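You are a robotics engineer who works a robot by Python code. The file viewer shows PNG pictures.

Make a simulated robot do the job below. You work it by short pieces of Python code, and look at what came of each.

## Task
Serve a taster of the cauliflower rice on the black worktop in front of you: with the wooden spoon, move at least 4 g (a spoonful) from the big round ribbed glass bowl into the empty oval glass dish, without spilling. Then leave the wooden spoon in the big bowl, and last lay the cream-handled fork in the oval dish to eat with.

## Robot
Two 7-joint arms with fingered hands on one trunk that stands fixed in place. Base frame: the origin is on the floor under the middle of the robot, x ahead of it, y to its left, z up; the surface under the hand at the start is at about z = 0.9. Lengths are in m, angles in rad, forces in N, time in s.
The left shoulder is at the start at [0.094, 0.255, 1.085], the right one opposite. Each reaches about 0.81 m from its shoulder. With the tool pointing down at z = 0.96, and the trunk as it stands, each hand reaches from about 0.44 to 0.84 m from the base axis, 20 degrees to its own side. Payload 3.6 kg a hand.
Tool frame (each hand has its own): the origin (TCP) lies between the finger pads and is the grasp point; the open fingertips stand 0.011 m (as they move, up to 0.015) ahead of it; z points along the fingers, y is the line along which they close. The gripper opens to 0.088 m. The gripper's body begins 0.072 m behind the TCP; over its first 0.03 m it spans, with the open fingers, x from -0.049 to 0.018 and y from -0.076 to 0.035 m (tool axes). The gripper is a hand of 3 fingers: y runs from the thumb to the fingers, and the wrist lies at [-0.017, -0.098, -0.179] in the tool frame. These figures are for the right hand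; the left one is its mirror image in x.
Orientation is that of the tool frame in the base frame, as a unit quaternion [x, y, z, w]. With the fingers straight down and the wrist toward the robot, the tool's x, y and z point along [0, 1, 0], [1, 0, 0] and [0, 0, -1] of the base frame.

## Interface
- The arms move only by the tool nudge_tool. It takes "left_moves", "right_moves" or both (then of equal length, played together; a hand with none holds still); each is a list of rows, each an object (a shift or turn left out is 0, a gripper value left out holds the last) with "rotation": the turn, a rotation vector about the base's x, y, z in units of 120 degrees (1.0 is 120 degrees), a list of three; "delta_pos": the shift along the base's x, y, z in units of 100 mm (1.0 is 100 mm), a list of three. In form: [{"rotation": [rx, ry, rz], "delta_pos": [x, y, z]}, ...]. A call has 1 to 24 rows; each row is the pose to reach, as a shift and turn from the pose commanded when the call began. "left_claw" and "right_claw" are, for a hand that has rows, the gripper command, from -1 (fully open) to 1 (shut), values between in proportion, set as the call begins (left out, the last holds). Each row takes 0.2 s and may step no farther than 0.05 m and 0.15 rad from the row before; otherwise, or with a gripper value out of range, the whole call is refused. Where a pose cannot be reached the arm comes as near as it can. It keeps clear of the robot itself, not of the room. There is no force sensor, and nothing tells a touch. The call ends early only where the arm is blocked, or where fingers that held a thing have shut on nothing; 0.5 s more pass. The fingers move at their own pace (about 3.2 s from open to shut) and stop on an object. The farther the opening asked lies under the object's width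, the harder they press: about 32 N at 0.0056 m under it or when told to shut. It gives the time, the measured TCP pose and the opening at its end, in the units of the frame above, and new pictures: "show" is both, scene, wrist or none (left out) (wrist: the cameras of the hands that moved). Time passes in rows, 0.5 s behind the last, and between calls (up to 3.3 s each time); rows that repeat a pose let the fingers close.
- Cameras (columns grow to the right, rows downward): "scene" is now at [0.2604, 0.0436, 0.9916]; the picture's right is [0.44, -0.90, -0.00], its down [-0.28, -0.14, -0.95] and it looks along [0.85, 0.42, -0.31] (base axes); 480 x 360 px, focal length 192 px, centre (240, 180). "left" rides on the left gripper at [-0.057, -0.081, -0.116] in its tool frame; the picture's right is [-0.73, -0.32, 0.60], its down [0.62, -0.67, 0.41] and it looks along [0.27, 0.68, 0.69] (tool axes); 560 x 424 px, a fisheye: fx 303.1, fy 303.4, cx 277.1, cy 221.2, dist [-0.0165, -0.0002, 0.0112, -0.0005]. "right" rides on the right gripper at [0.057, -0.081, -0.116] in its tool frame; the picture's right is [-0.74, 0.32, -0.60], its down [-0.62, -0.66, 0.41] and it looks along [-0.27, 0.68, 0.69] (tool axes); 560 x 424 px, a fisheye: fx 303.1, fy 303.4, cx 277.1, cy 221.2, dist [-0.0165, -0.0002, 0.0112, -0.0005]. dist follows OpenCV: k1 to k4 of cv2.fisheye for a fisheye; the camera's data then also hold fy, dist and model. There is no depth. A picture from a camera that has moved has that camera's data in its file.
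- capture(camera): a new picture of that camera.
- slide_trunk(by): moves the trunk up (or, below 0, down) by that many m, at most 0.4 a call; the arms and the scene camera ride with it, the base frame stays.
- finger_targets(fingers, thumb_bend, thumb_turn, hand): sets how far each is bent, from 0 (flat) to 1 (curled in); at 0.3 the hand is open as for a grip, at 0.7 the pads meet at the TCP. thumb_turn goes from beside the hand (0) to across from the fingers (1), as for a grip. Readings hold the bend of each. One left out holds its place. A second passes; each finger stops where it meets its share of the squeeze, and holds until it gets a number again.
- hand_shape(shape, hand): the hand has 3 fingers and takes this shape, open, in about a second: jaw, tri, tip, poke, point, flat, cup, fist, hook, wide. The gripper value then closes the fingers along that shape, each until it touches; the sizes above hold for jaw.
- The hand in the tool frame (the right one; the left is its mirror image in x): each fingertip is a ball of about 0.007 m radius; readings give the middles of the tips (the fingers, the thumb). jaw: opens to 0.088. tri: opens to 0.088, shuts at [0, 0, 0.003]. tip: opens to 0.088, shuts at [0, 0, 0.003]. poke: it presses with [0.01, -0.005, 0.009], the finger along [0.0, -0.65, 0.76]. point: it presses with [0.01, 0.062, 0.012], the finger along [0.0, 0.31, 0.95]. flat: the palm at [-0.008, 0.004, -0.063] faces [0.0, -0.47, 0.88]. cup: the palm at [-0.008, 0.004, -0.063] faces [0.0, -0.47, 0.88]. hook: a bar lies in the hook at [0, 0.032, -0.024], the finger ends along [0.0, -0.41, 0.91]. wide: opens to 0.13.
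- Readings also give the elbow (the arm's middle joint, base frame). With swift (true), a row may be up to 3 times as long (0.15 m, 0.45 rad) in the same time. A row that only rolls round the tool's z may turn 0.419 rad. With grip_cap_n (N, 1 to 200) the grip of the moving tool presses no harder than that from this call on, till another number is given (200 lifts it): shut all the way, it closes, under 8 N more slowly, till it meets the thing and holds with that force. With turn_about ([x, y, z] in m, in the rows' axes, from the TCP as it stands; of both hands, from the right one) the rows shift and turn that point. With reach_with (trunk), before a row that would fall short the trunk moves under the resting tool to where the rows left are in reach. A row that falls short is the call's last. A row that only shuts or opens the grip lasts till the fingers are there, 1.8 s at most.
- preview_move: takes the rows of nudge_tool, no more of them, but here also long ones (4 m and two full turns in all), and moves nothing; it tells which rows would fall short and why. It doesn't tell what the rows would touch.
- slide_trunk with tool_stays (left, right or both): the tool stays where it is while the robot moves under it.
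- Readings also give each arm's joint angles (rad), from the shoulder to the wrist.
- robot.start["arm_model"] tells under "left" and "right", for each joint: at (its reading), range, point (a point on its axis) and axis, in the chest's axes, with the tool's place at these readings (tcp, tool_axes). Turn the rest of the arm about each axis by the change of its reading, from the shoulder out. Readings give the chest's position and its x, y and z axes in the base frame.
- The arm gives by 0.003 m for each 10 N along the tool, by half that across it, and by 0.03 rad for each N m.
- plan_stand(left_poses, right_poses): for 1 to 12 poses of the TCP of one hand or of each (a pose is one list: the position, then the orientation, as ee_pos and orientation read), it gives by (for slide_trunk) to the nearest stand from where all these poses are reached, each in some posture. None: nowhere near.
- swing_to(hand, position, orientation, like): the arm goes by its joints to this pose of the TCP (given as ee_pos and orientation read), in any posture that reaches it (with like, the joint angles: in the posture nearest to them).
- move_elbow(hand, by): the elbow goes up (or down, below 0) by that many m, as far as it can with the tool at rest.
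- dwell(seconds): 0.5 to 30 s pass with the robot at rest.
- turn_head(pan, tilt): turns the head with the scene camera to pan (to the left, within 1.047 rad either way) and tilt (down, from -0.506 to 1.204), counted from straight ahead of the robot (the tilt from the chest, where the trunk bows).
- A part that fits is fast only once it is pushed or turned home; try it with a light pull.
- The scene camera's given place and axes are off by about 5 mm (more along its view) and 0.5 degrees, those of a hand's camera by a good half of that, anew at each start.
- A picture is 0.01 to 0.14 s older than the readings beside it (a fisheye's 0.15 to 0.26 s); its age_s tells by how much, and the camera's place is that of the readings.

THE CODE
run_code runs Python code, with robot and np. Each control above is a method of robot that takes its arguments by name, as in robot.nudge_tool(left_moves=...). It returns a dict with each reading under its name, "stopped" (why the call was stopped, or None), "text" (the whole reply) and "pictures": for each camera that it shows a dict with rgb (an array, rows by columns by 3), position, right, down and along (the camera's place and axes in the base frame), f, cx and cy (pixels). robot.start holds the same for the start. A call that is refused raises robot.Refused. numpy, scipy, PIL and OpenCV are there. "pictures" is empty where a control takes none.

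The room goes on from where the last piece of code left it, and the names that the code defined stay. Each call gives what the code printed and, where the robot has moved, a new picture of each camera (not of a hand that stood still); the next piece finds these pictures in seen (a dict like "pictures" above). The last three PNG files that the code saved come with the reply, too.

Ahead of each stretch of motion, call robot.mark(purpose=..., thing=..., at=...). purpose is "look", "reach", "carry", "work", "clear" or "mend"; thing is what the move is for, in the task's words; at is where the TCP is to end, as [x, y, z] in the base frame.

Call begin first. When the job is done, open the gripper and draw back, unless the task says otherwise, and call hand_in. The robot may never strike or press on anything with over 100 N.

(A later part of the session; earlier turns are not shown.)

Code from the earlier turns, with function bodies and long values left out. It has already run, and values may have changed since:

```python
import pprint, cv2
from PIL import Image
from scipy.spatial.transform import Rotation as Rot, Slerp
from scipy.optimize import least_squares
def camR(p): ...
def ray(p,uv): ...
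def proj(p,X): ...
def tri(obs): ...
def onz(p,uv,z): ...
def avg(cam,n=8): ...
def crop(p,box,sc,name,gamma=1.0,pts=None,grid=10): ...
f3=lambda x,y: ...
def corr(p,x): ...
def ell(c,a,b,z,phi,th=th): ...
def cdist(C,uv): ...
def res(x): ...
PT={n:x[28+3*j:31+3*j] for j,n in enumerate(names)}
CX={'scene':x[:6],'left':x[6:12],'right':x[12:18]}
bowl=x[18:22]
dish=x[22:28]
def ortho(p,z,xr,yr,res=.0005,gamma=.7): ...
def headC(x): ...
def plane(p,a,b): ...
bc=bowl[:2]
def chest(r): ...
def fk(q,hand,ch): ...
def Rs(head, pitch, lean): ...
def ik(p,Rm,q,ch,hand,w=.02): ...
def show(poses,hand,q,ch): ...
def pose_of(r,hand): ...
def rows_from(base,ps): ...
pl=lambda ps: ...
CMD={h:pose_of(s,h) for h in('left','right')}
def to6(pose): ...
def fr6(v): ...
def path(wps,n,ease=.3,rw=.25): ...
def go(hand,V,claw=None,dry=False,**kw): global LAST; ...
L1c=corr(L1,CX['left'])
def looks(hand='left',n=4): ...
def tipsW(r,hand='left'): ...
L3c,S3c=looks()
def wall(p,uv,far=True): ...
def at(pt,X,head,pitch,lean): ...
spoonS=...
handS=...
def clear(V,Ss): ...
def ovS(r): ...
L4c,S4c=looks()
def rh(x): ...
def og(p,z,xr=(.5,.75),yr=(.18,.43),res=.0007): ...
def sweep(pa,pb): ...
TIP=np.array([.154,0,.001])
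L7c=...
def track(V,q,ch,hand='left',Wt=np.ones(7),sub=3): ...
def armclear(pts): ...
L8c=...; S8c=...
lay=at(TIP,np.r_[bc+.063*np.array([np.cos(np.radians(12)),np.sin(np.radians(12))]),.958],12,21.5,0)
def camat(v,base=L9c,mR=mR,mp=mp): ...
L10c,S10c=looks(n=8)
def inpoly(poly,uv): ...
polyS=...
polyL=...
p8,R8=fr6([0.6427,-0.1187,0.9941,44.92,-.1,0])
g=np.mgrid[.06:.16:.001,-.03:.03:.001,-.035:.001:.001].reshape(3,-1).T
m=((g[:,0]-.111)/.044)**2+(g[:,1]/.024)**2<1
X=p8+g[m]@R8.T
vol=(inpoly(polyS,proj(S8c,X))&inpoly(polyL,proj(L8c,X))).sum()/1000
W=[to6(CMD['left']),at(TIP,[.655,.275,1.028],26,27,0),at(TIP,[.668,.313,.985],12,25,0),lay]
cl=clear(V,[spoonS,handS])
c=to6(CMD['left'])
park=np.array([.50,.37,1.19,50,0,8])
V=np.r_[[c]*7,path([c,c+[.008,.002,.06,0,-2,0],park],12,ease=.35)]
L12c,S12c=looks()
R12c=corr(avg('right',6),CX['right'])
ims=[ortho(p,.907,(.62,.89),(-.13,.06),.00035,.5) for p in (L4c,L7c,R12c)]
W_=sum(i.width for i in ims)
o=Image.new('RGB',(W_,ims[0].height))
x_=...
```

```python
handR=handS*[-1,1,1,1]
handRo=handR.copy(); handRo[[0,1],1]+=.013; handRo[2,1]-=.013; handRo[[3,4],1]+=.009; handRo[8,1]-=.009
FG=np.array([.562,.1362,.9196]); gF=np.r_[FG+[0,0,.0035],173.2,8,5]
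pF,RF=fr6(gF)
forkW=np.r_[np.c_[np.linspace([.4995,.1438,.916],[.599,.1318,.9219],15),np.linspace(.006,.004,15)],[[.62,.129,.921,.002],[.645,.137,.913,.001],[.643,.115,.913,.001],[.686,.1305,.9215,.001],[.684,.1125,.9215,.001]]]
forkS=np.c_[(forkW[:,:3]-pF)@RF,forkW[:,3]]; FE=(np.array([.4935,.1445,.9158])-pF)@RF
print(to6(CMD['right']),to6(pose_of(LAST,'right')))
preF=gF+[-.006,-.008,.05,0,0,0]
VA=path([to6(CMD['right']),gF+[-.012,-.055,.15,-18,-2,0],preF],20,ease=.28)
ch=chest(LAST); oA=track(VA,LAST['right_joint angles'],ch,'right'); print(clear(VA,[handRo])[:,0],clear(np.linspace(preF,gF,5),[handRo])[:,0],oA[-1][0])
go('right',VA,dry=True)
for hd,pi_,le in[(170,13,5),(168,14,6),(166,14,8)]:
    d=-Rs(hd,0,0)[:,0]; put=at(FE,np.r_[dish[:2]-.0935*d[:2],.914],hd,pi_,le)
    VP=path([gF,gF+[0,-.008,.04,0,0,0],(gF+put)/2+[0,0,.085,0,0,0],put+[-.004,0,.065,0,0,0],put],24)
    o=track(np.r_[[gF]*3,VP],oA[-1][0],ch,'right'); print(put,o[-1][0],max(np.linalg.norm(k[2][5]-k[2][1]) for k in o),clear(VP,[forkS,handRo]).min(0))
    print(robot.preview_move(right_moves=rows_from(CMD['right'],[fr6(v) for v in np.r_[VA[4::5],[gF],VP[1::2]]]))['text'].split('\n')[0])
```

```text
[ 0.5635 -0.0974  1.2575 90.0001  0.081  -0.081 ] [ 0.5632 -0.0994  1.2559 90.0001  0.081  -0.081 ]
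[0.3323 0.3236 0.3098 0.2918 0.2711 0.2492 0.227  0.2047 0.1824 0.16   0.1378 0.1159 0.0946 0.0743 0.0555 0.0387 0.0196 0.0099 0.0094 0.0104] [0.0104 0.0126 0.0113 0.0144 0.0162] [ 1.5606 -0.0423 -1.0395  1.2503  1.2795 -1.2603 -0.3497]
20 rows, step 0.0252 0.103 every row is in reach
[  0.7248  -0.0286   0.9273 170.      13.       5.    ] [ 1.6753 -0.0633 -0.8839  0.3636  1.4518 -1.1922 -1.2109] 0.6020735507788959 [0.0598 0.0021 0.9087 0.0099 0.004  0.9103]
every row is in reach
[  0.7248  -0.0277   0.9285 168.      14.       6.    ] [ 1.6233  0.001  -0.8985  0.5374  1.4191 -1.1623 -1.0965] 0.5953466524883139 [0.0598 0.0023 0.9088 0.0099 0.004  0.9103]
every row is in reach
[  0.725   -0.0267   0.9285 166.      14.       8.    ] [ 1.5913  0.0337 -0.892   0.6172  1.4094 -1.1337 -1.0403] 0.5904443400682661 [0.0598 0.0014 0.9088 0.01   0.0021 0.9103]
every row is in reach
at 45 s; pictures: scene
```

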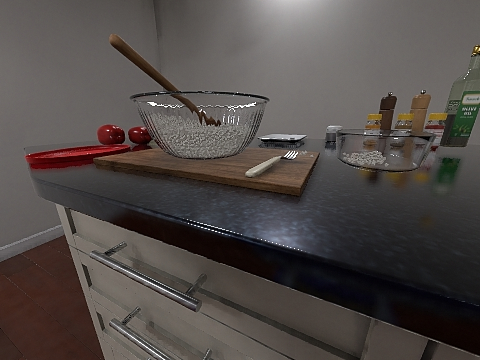

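```python
robot.mark(purpose='reach',thing='cream-handled fork',at=[float(v) for v in gF[:3]])
r=go('right',VA,claw=0.3)
R13c,S13c=looks('right'); L13c=corr(avg('left',4),CX['left'])
ov=[('red',forkW[:,:3]),('white',tipsW(r,'right')),('lime',ell(bc,bowl[2],bowl[2],bowl[3],0)[::20])]
crop(R13c,(60,100,460,424),4,'a.png',.7,ov,grid=20)
crop(S13c,(220,50,350,190),8,'c.png',.6,ov)
crop(L13c,(300,80,520,280),5,'b.png',.7,ov,grid=20)
```

```text
20 rows, step 0.0252 0.103 every row is in reach
stopped None t 49.5 
 cmd [  0.556    0.1282   0.9731 173.2      8.       5.    ] 
 got [  0.5561   0.1284   0.9734 173.3313   7.8774   4.9489] 
 w 0.0302 [[0.0104, 0.022, 0.0027], [-0.0104, 0.0211, 0.0029], [0.0002, -0.0232, 0.0025]] q [1.632, 0.005, -1.157, 1.278, 1.386, -1.178, -0.312] elbow [0.4064, -0.2282, 1.0542] chest [0.0795, 0.0018, 1.0882]
at 50 s; pictures: scene, right, a.png, c.png, b.png
```

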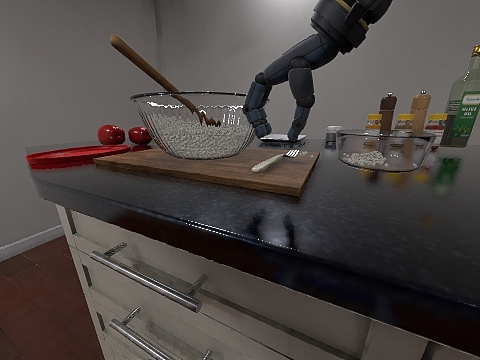

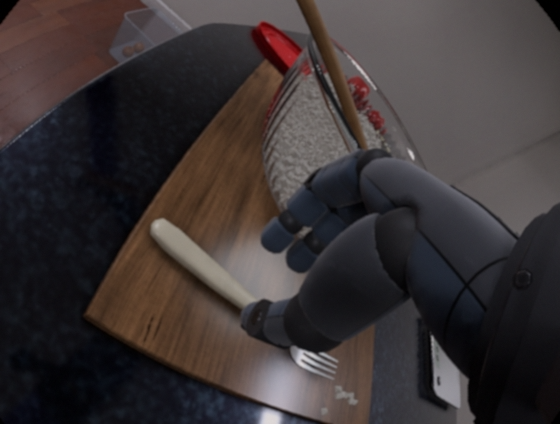

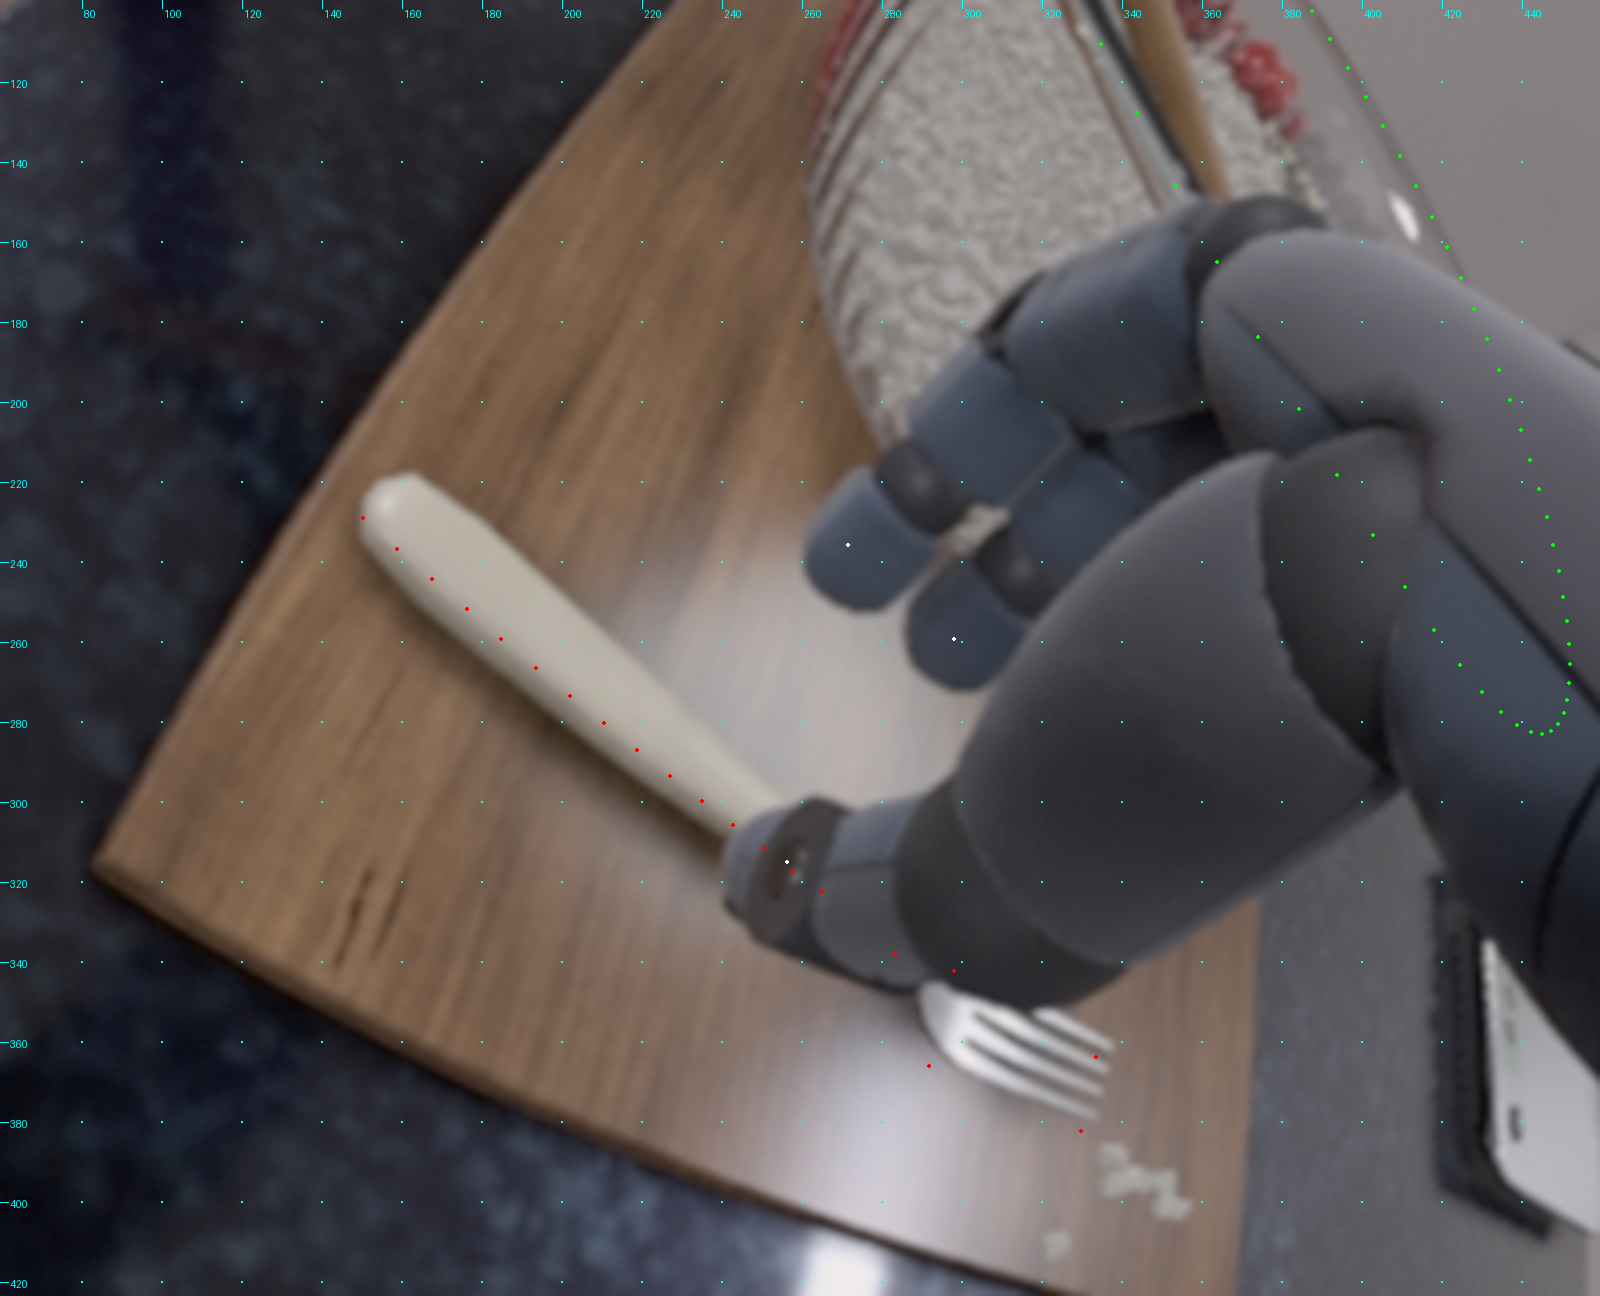

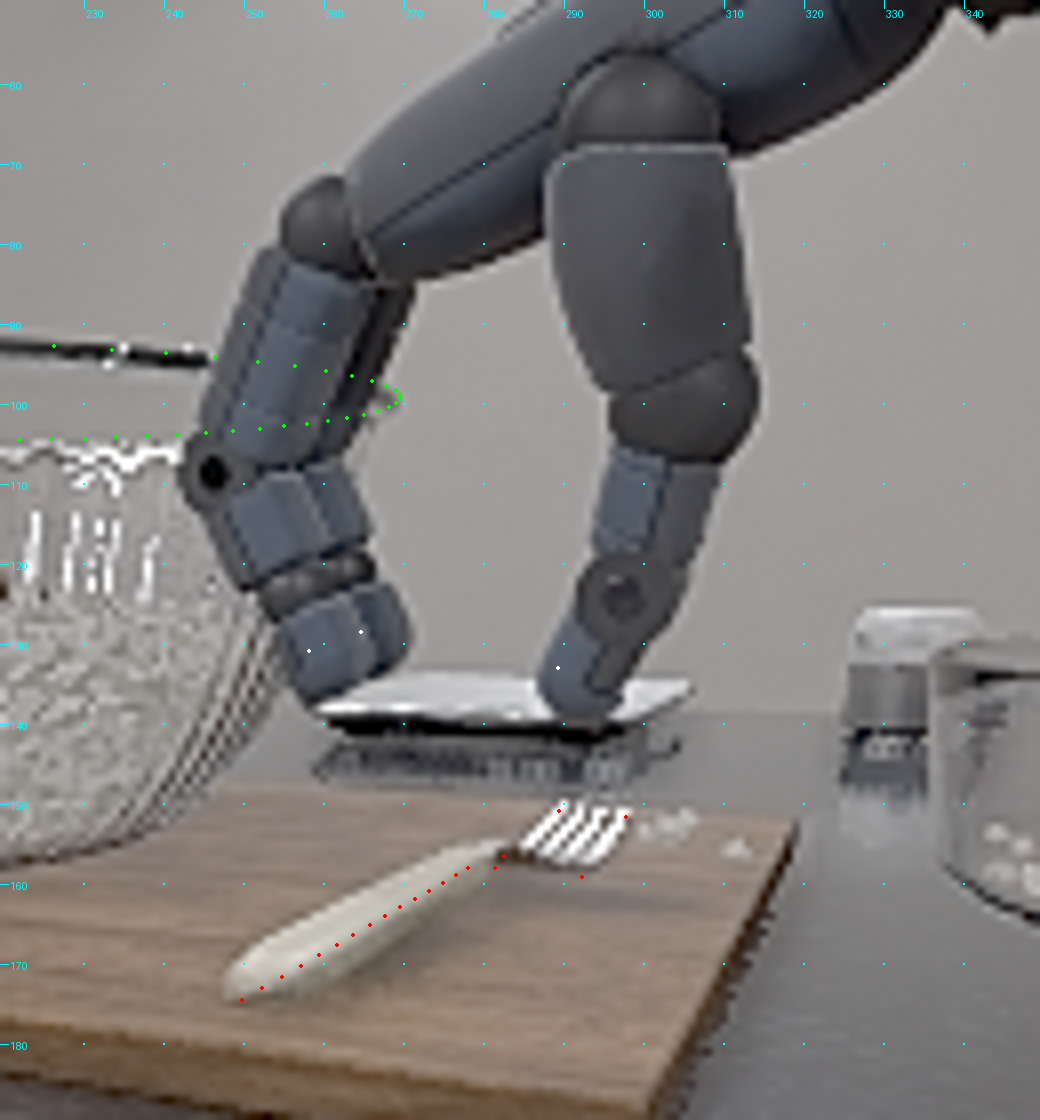

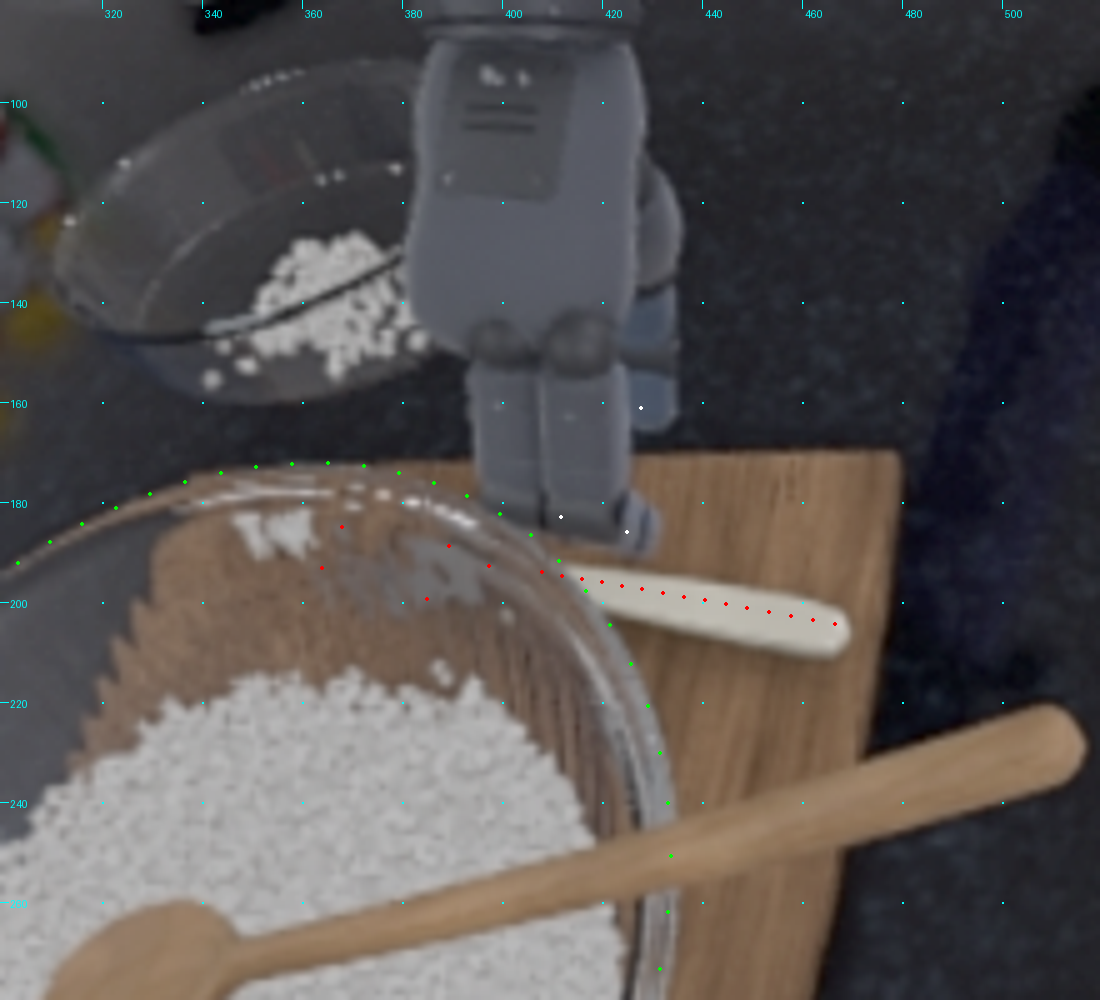

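```python
gF2=gF+[0.0003,.0022,.0003,0,0,0]
r=go('right',path([to6(CMD['right']),gF2],6,ease=.45))
R14c,S14c=looks('right')
ov=[('red',forkW[:,:3]),('white',tipsW(r,'right'))]
crop(R14c,(100,140,400,400),4,'a.png',.7,ov,grid=20)
crop(S14c,(220,90,330,190),11,'c.png',.6,ov)
```

```text
6 rows, step 0.0124 0.0 every row is in reach
stopped None t 52.0 
 cmd [  0.5623   0.1384   0.9234 173.2      8.       5.    ] 
 got [  0.5609   0.1374   0.9267 173.3181   7.9844   5.0711] 
 w 0.0311 [[0.0104, 0.022, 0.0027], [-0.0104, 0.0211, 0.0029], [-0.0002, -0.0238, 0.0018]] q [1.562, -0.017, -1.213, 1.225, 1.353, -1.093, -0.358] elbow [0.402, -0.2207, 1.0347] chest [0.0772, 0.0006, 1.0887]
at 52 s; pictures: scene, right, a.png, c.png
```

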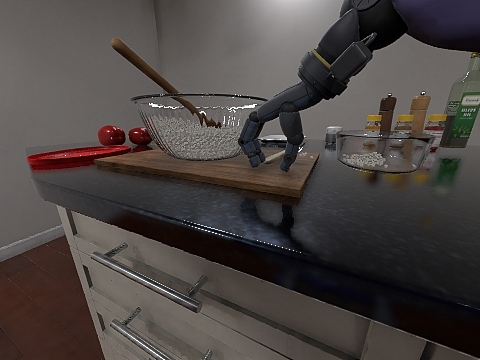

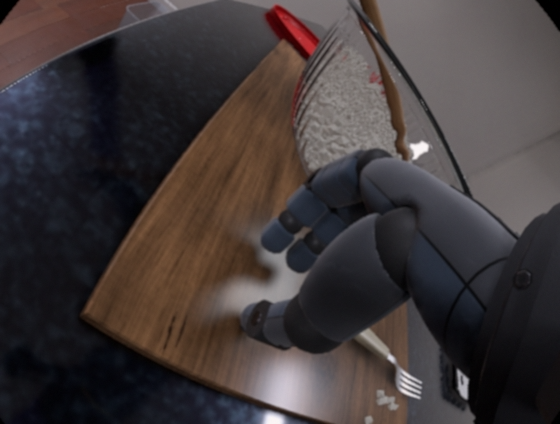

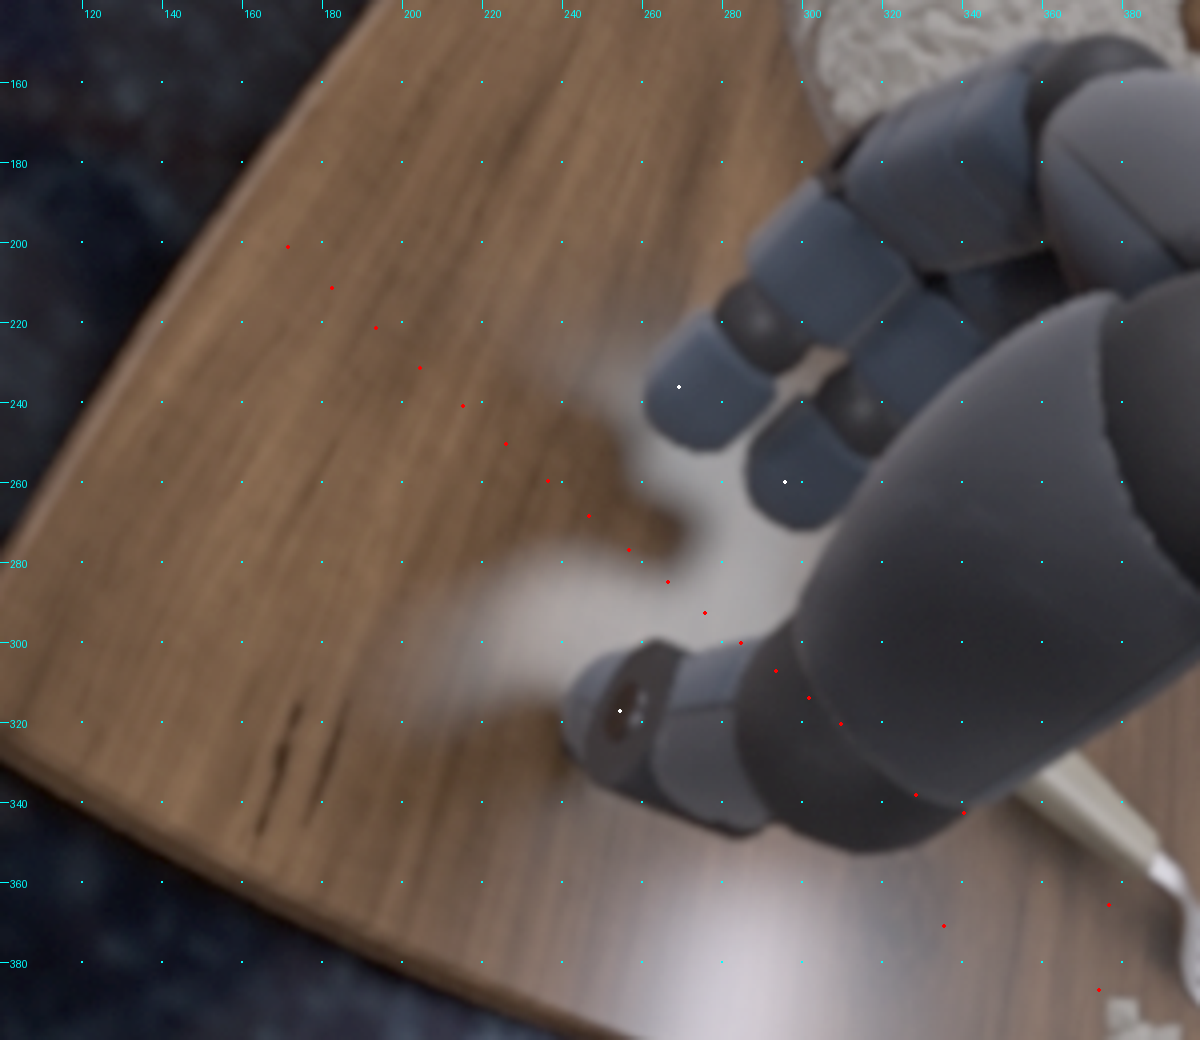

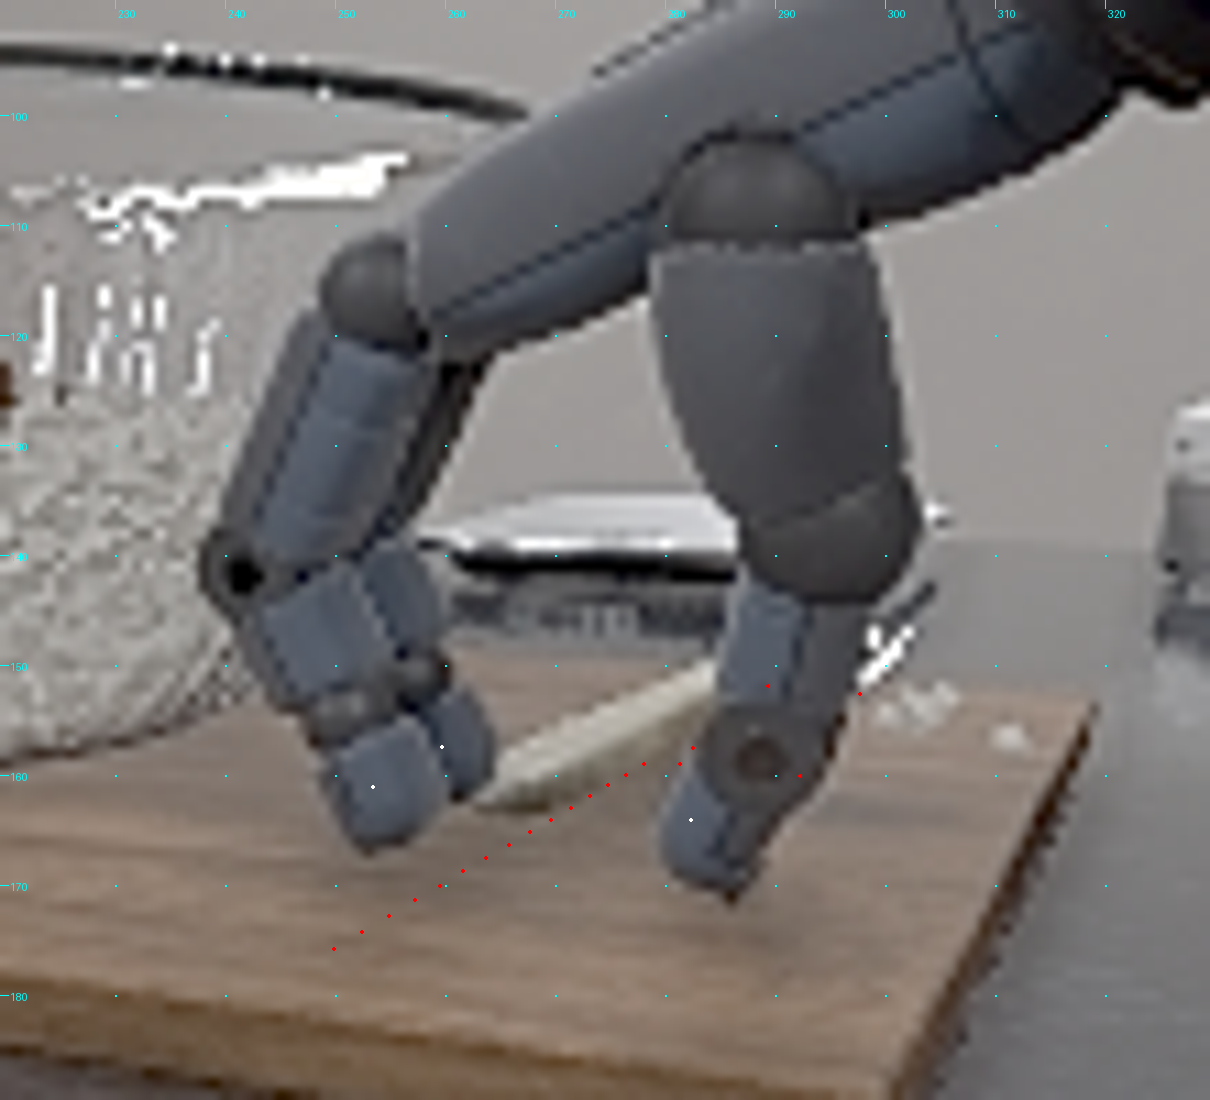

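```python
R15c,S15c=looks('right'); L15c=corr(avg('left',4),CX['left'])
ov=[('red',forkW[:,:3]),('white',tipsW(r,'right')),('lime',ell(bc,bowl[2],bowl[2],bowl[3],0)[::20]),('magenta',np.array([PT['boardFR'],PT['boardBR']]))]
crop(R15c,(320,290,480,424),9,'a.png',.7,ov,grid=10)
crop(S15c,(80,20,460,220),4,'c.png',.6,ov,grid=20)
crop(L15c,(260,80,540,380),4,'b.png',.7,ov,grid=20)
print(np.abs(R15c['rgb'].astype(int)-R14c['rgb']).max())
```

```text
76
at 55 s; pictures: a.png, c.png, b.png
```

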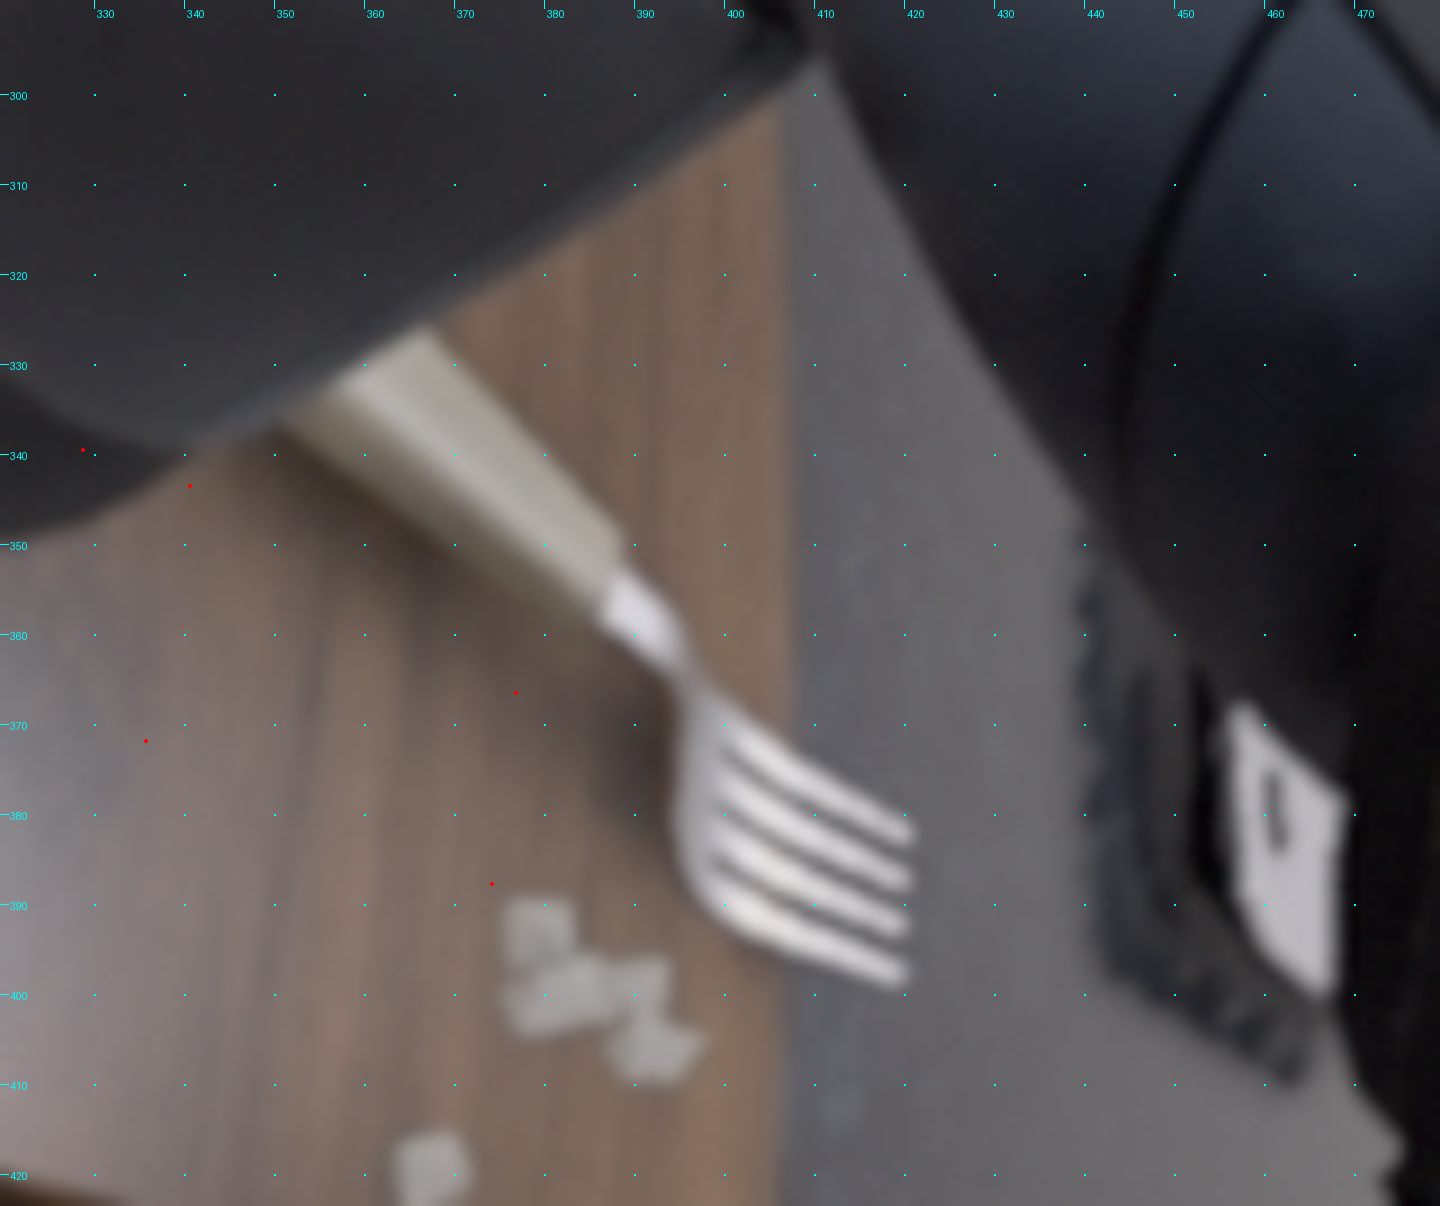

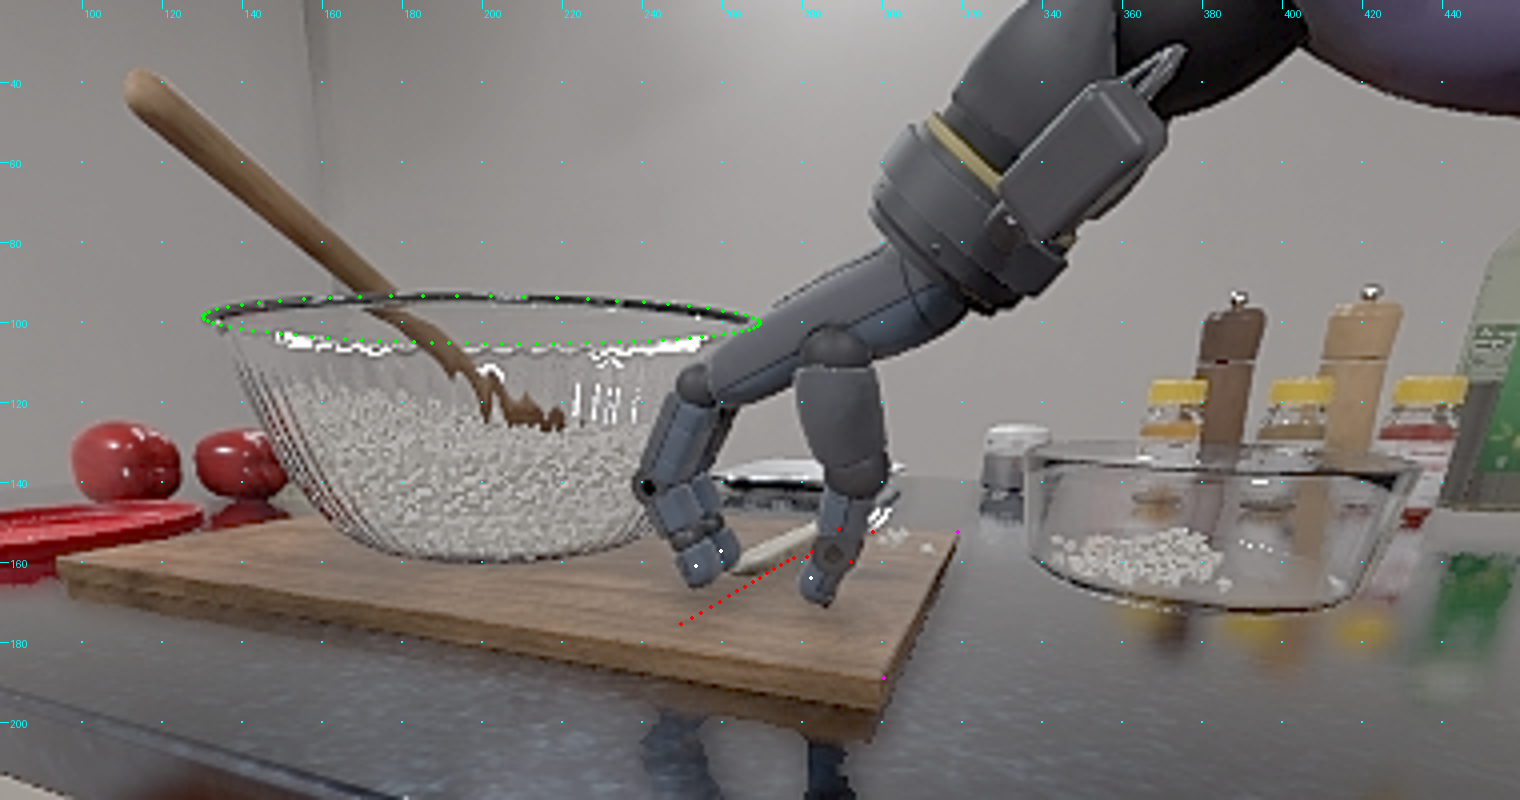

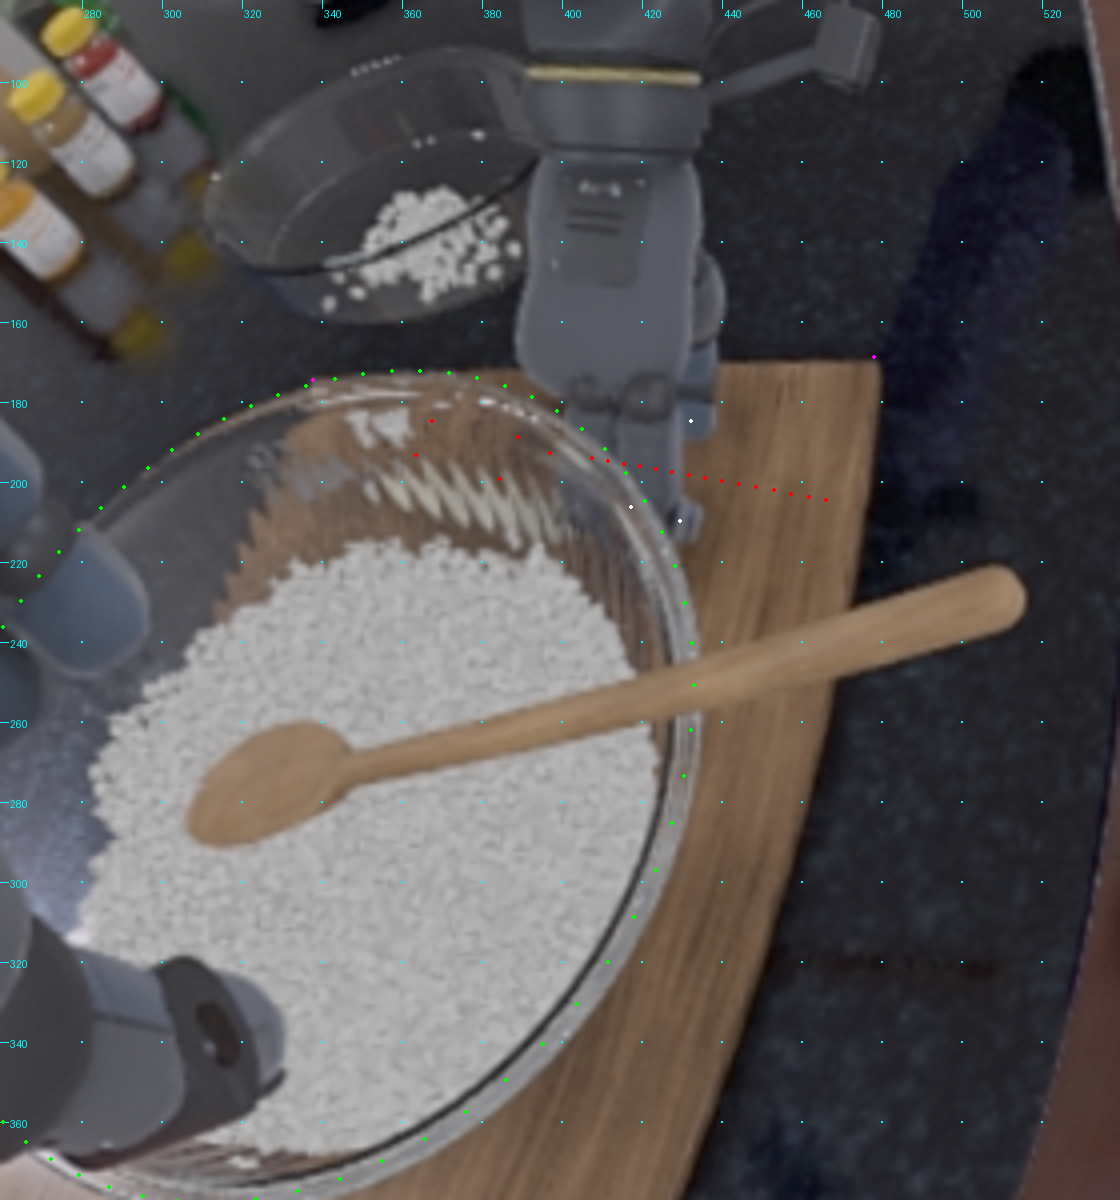

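```python
F0={'end':np.array([.4945,.1445,.9165]),'hs':np.array([.598,.1318,.9229]),'tl':np.array([.686,.1305,.9225]),'tr':np.array([.684,.1125,.9225])}
print('check before', {k:np.round(proj(R13c,v)[0],1) for k,v in F0.items()})
print('crumb', onz(R15c,(367.5,420),.9145),onz(R13c,(323.5,410.5),.9145),onz(R12c,(90.3,203),.9145), onz(L10c,(233,388),.9145))
for n,uv,z in[('hs',(386.5,354.5),.9235),('tl',(420.5,382),.923),('tr',(420,398),.923),('mid',(358.5,331.5),.9205)]: print(n,onz(R15c,uv,z))
print('end',onz(S15c,(264.5,161),.917))
def mv(X,x):
    c=F0['hs']; return (Rot.from_euler('z',x[2]).as_matrix()@(np.atleast_2d(X)-c).T).T+c+[x[0],x[1],x[3]]
obs=[(R15c,'hs',(386.5,354.5)),(R15c,'tl',(420.5,382)),(R15c,'tr',(420,398)),(S15c,'end',(264.5,161)),(S15c,'tr',(302.5,146.5))]
def rf(x):
    e=[proj(p,mv(F0[k],x))[0]-uv for p,k,uv in obs]
    e.append([cdist(proj(R15c,mv(np.linspace(F0['end'],F0['hs'],20),x)),np.array([358.5,331.5])),x[3]/.001]); return np.concatenate(e)
sf=least_squares(rf,[.09,0,0,0],x_scale=.01); print(sf.x,np.round(sf.fun,1)); F1={k:mv(v,sf.x)[0] for k,v in F0.items()}; print(F1)
R16c,S16c=looks('right'); print(np.abs(R16c['rgb'].astype(int)-R15c['rgb']).max())
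ov=[('red',mv(forkW[:,:3],sf.x))]
crop(R16c,(320,290,480,424),6,'a.png',.7,ov,grid=10)
crop(S16c,(240,130,325,180),14,'c.png',.6,ov)
crop(L15c,(300,150,440,240),8,'b.png',.7,ov,grid=20)
```

```text
check before {'end': array([144.7, 222.9]), 'hs': array([265.1, 321.8]), 'tl': array([334.5, 363.7]), 'tr': array([330.8, 382.1])}
crumb [0.6913 0.0883 0.9145] [0.6903 0.0881 0.9145] [0.6861 0.0849 0.9145] [0.6844 0.086  0.9145]
hs [0.6987 0.1445 0.9235]
tl [0.7877 0.1406 0.923 ]
tr [0.7868 0.1227 0.923 ]
mid [0.6558 0.1495 0.9205]
end [0.5936 0.1551 0.917 ]
[ 0.1012  0.0116 -0.0184  0.0004] [ 0.   1.5 -0.2 -0.  -0.7 -0.2 -1.1 -0.4 -1.7 -0.9 -0.2  0.4]
{'end': array([0.596 , 0.158 , 0.9169]), 'hs': array([0.6992, 0.1434, 0.9233]), 'tl': array([0.7872, 0.1405, 0.9229]), 'tr': array([0.7849, 0.1225, 0.9229])}
74
at 59 s; pictures: a.png, c.png, b.png
```

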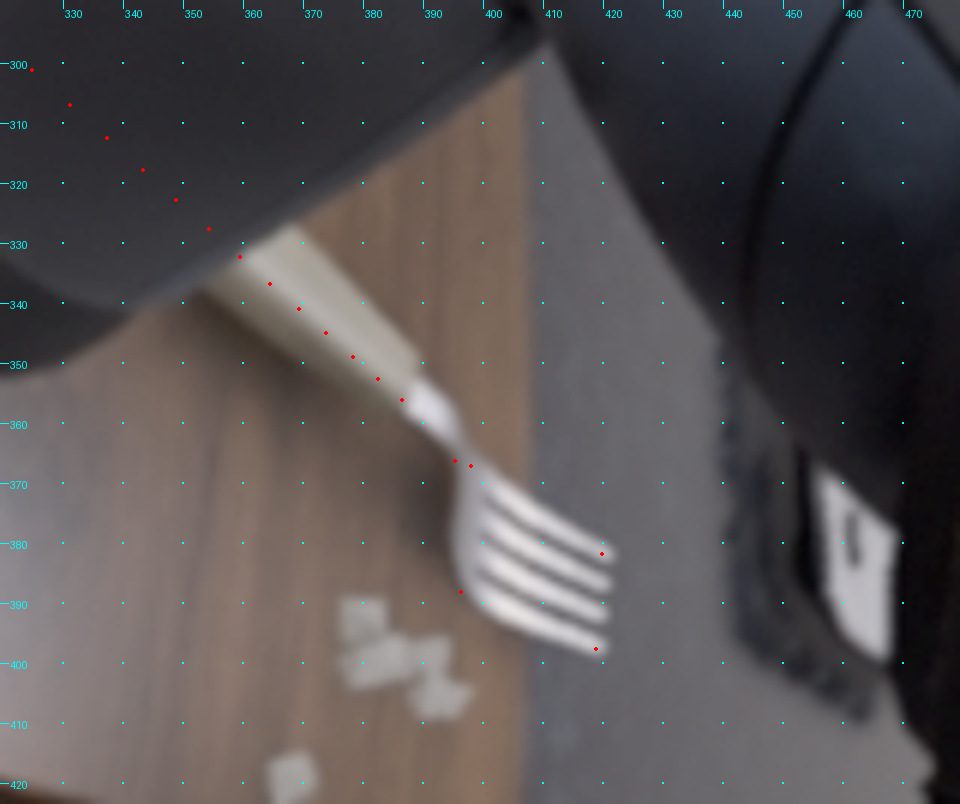

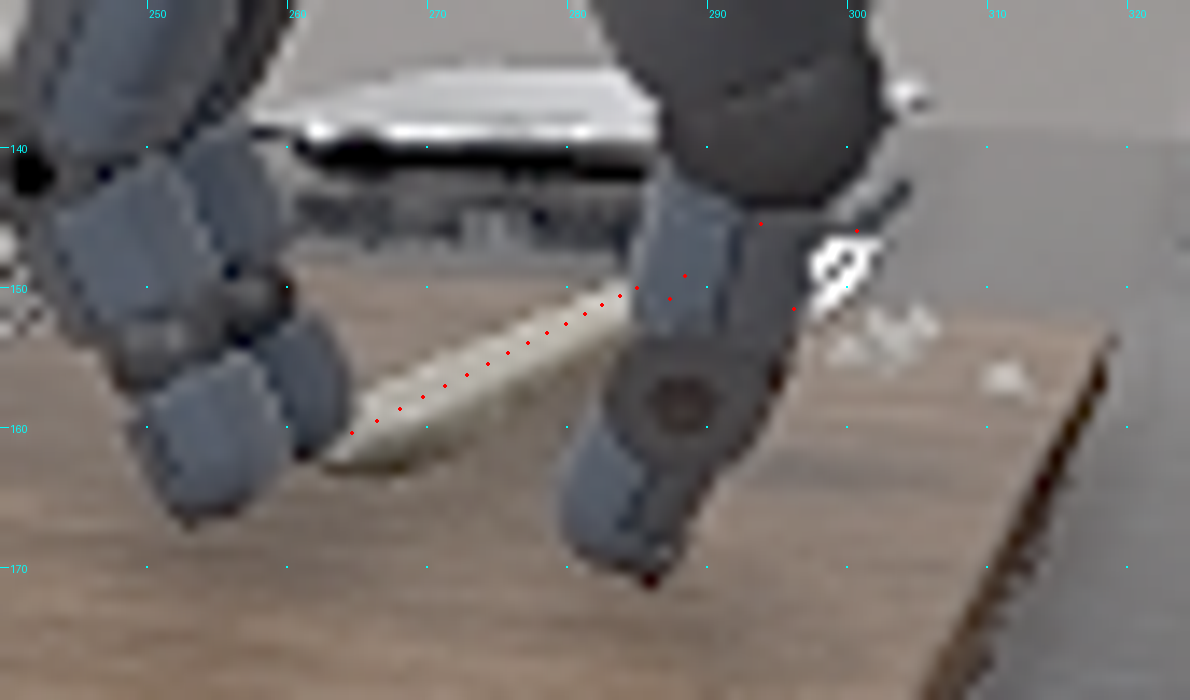

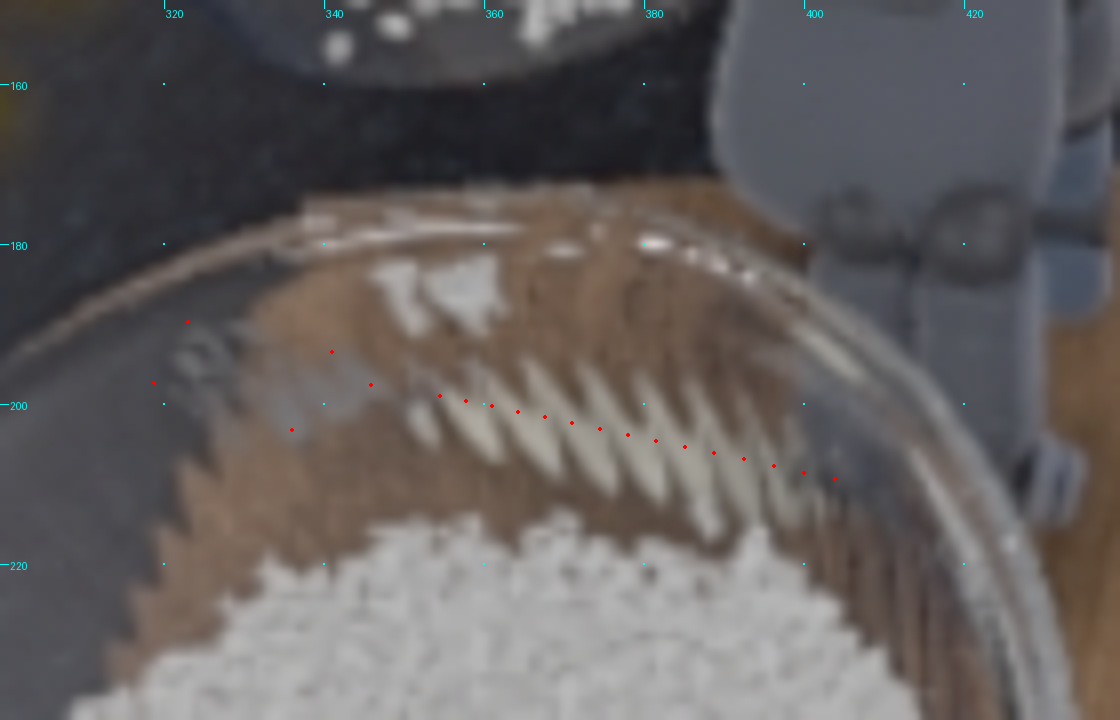

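```python
E1=np.array([.5952,.1572]); fa=np.array([np.cos(np.radians(-7.7)),np.sin(np.radians(-7.7))]); fn=np.array([-fa[1],fa[0]])
def fp(s_,d,z,hd=172,pi_=7,le=0): return np.r_[E1+s_*fa-d*fn,z,hd,pi_,le]
# finger back profile from the scene picture at w=0.03
p13,R13=fr6([0.5561,0.1284,0.9734,173.33,7.88,4.95])
def ontool(p,uv,xp):
    o,d=ray(p,uv); o=(o-p13)@R13; d=d@R13; return o+d*(xp-o[0])/d[0]
for n,uv,xp in[('pip c',(246,108.5),.02),('pip out',(242,108.5),.02),('mcp out',(254.5,77),.012),('mcp top',(261,71.3),.01),('tip in',(265,132),.01),('tip low',(259,138),.012),('thumb low',(296,140),0),('thumb in',(286.5,134.5),0),('thumb out',(314.5,99),0),('back',(277,56),.015)]: print(n,ontool(S13c,uv,xp))
def handw(w):
    k=(w-.03)/.058; py=.041+.011*k; pz=-.031-.005*k; ty=w/2+.007
    o=[]
    for x_ in(-.014,.014):
        o+=[[x_*.75,ty,.003,.008]]+[[x_,*q,.009] for q in np.linspace([py,pz],[.026,-.078],6)]+[[x_,(py+ty)/2+.002,pz/2,.008]]
    return np.r_[o,[[-.035,.018,-.075,.017],[0,0,-.095,.018],[-.03,0,-.095,.018],[0,-ty,.002,.01],[0,-ty*.6-.026,-.045,.015],[0,-.04,-.085,.018],[-.012,-.03,-.11,.03],[-.015,-.065,-.135,.04],[.06,-.09,-.128,.028]]]
c=to6(CMD['right']); hov=fp(.037,.04,.937)
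V1=path([c,fp(-.018,.04,.937,172.5,7.5,2),hov],10,ease=.4)
V2=path([hov,fp(.037,.0325,.932),fp(.037,.031,.9238)],5,ease=.45)
V3=path([V2[-1],fp(.037,.016,.9236,172,7,1)],14,ease=.2)
print([round(clear([v],[handw(min(.088,.031+.0275*.2*(i+2)))])[0,0],4) for i,v in enumerate(V1)])
print(clear(V2,[handw(.088)])[:,0]); print([round(clear([v],[handw(max(.012,.088-.0275*.2*(i+1)))])[0,0],4) for i,v in enumerate(V3)])
o=track(np.r_[V1,V2,V3],LAST['right_joint angles'],ch,'right'); print(o[-1][0],max(np.linalg.norm(k[2][5]-k[2][1]) for k in o))
print(robot.preview_move(right_moves=rows_from(CMD['right'],[fr6(v) for v in np.r_[V1,V2,V3[1::2]]]))['text'])
```

```text
pip c [ 0.02    0.0381 -0.0293]
pip out [ 0.02    0.0449 -0.0289]
mcp out [ 0.012   0.0298 -0.0694]
mcp top [ 0.01    0.0213 -0.076 ]
tip in [0.01   0.0107 0.0032]
tip low [0.012  0.0193 0.013 ]
thumb low [ 0.     -0.0342  0.0113]
thumb in [ 0.     -0.0193  0.0052]
thumb out [ 0.     -0.0508 -0.0439]
back [ 0.015  -0.0021 -0.0915]
[np.float64(0.0125), np.float64(0.0139), np.float64(0.0158), np.float64(0.0165), np.float64(0.0159), np.float64(0.0149), np.float64(0.0139), np.float64(0.0124), np.float64(0.0104), np.float64(0.0098)]
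[0.0081 0.0051 0.0043 0.005  0.0056]
[np.float64(0.0064), np.float64(0.0067), np.float64(0.0067), np.float64(0.0067), np.float64(0.0067), np.float64(0.0068), np.float64(0.0068), np.float64(0.0069), np.float64(0.0068), np.float64(0.0066), np.float64(0.006), np.float64(0.0053), np.float64(0.0049), np.float64(0.005)]
[ 1.6758 -0.2703 -1.1499  0.5608  1.4776 -1.1369 -0.7434] 0.5927493186753702
every row is in reach
right fingertips at the last pose, as now bent (base frame): [[0.622, 0.157, 0.92], [0.641, 0.155, 0.923], [0.625, 0.111, 0.921]]
at 62 s; pictures: scene
```

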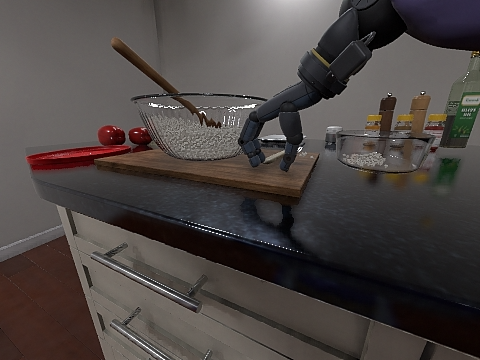

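```python
robot.mark(purpose='mend',thing='cream-handled fork',at=[float(v) for v in V3[-1][:3]])
r=go('right',V1,claw=-1.0)
R17c,S17c=looks('right')
ov=[('red',mv(forkW[:,:3],sf.x)),('white',tipsW(r,'right'))]
crop(R17c,(140,140,480,424),4,'a.png',.7,ov,grid=20)
crop(S17c,(220,90,340,180),11,'c.png',.6,ov)
```

```text
10 rows, step 0.0122 0.021 every row is in reach
stopped None t 65.1 
 cmd [  0.6265   0.1126   0.937  172.       7.      -0.    ] 
 got [  0.6266   0.1098   0.9369 172.0661   6.8856   0.1329] 
 w 0.084 [[0.0099, 0.0517, 0.004], [-0.0102, 0.0516, 0.0045], [0.0006, -0.0527, 0.0014]] q [1.726, -0.11, -1.319, 0.803, 1.62, -1.117, -0.623] elbow [0.4025, -0.1946, 1.0809] chest [0.0778, 0.0023, 1.0898]
at 65 s; pictures: scene, right, a.png, c.png
```

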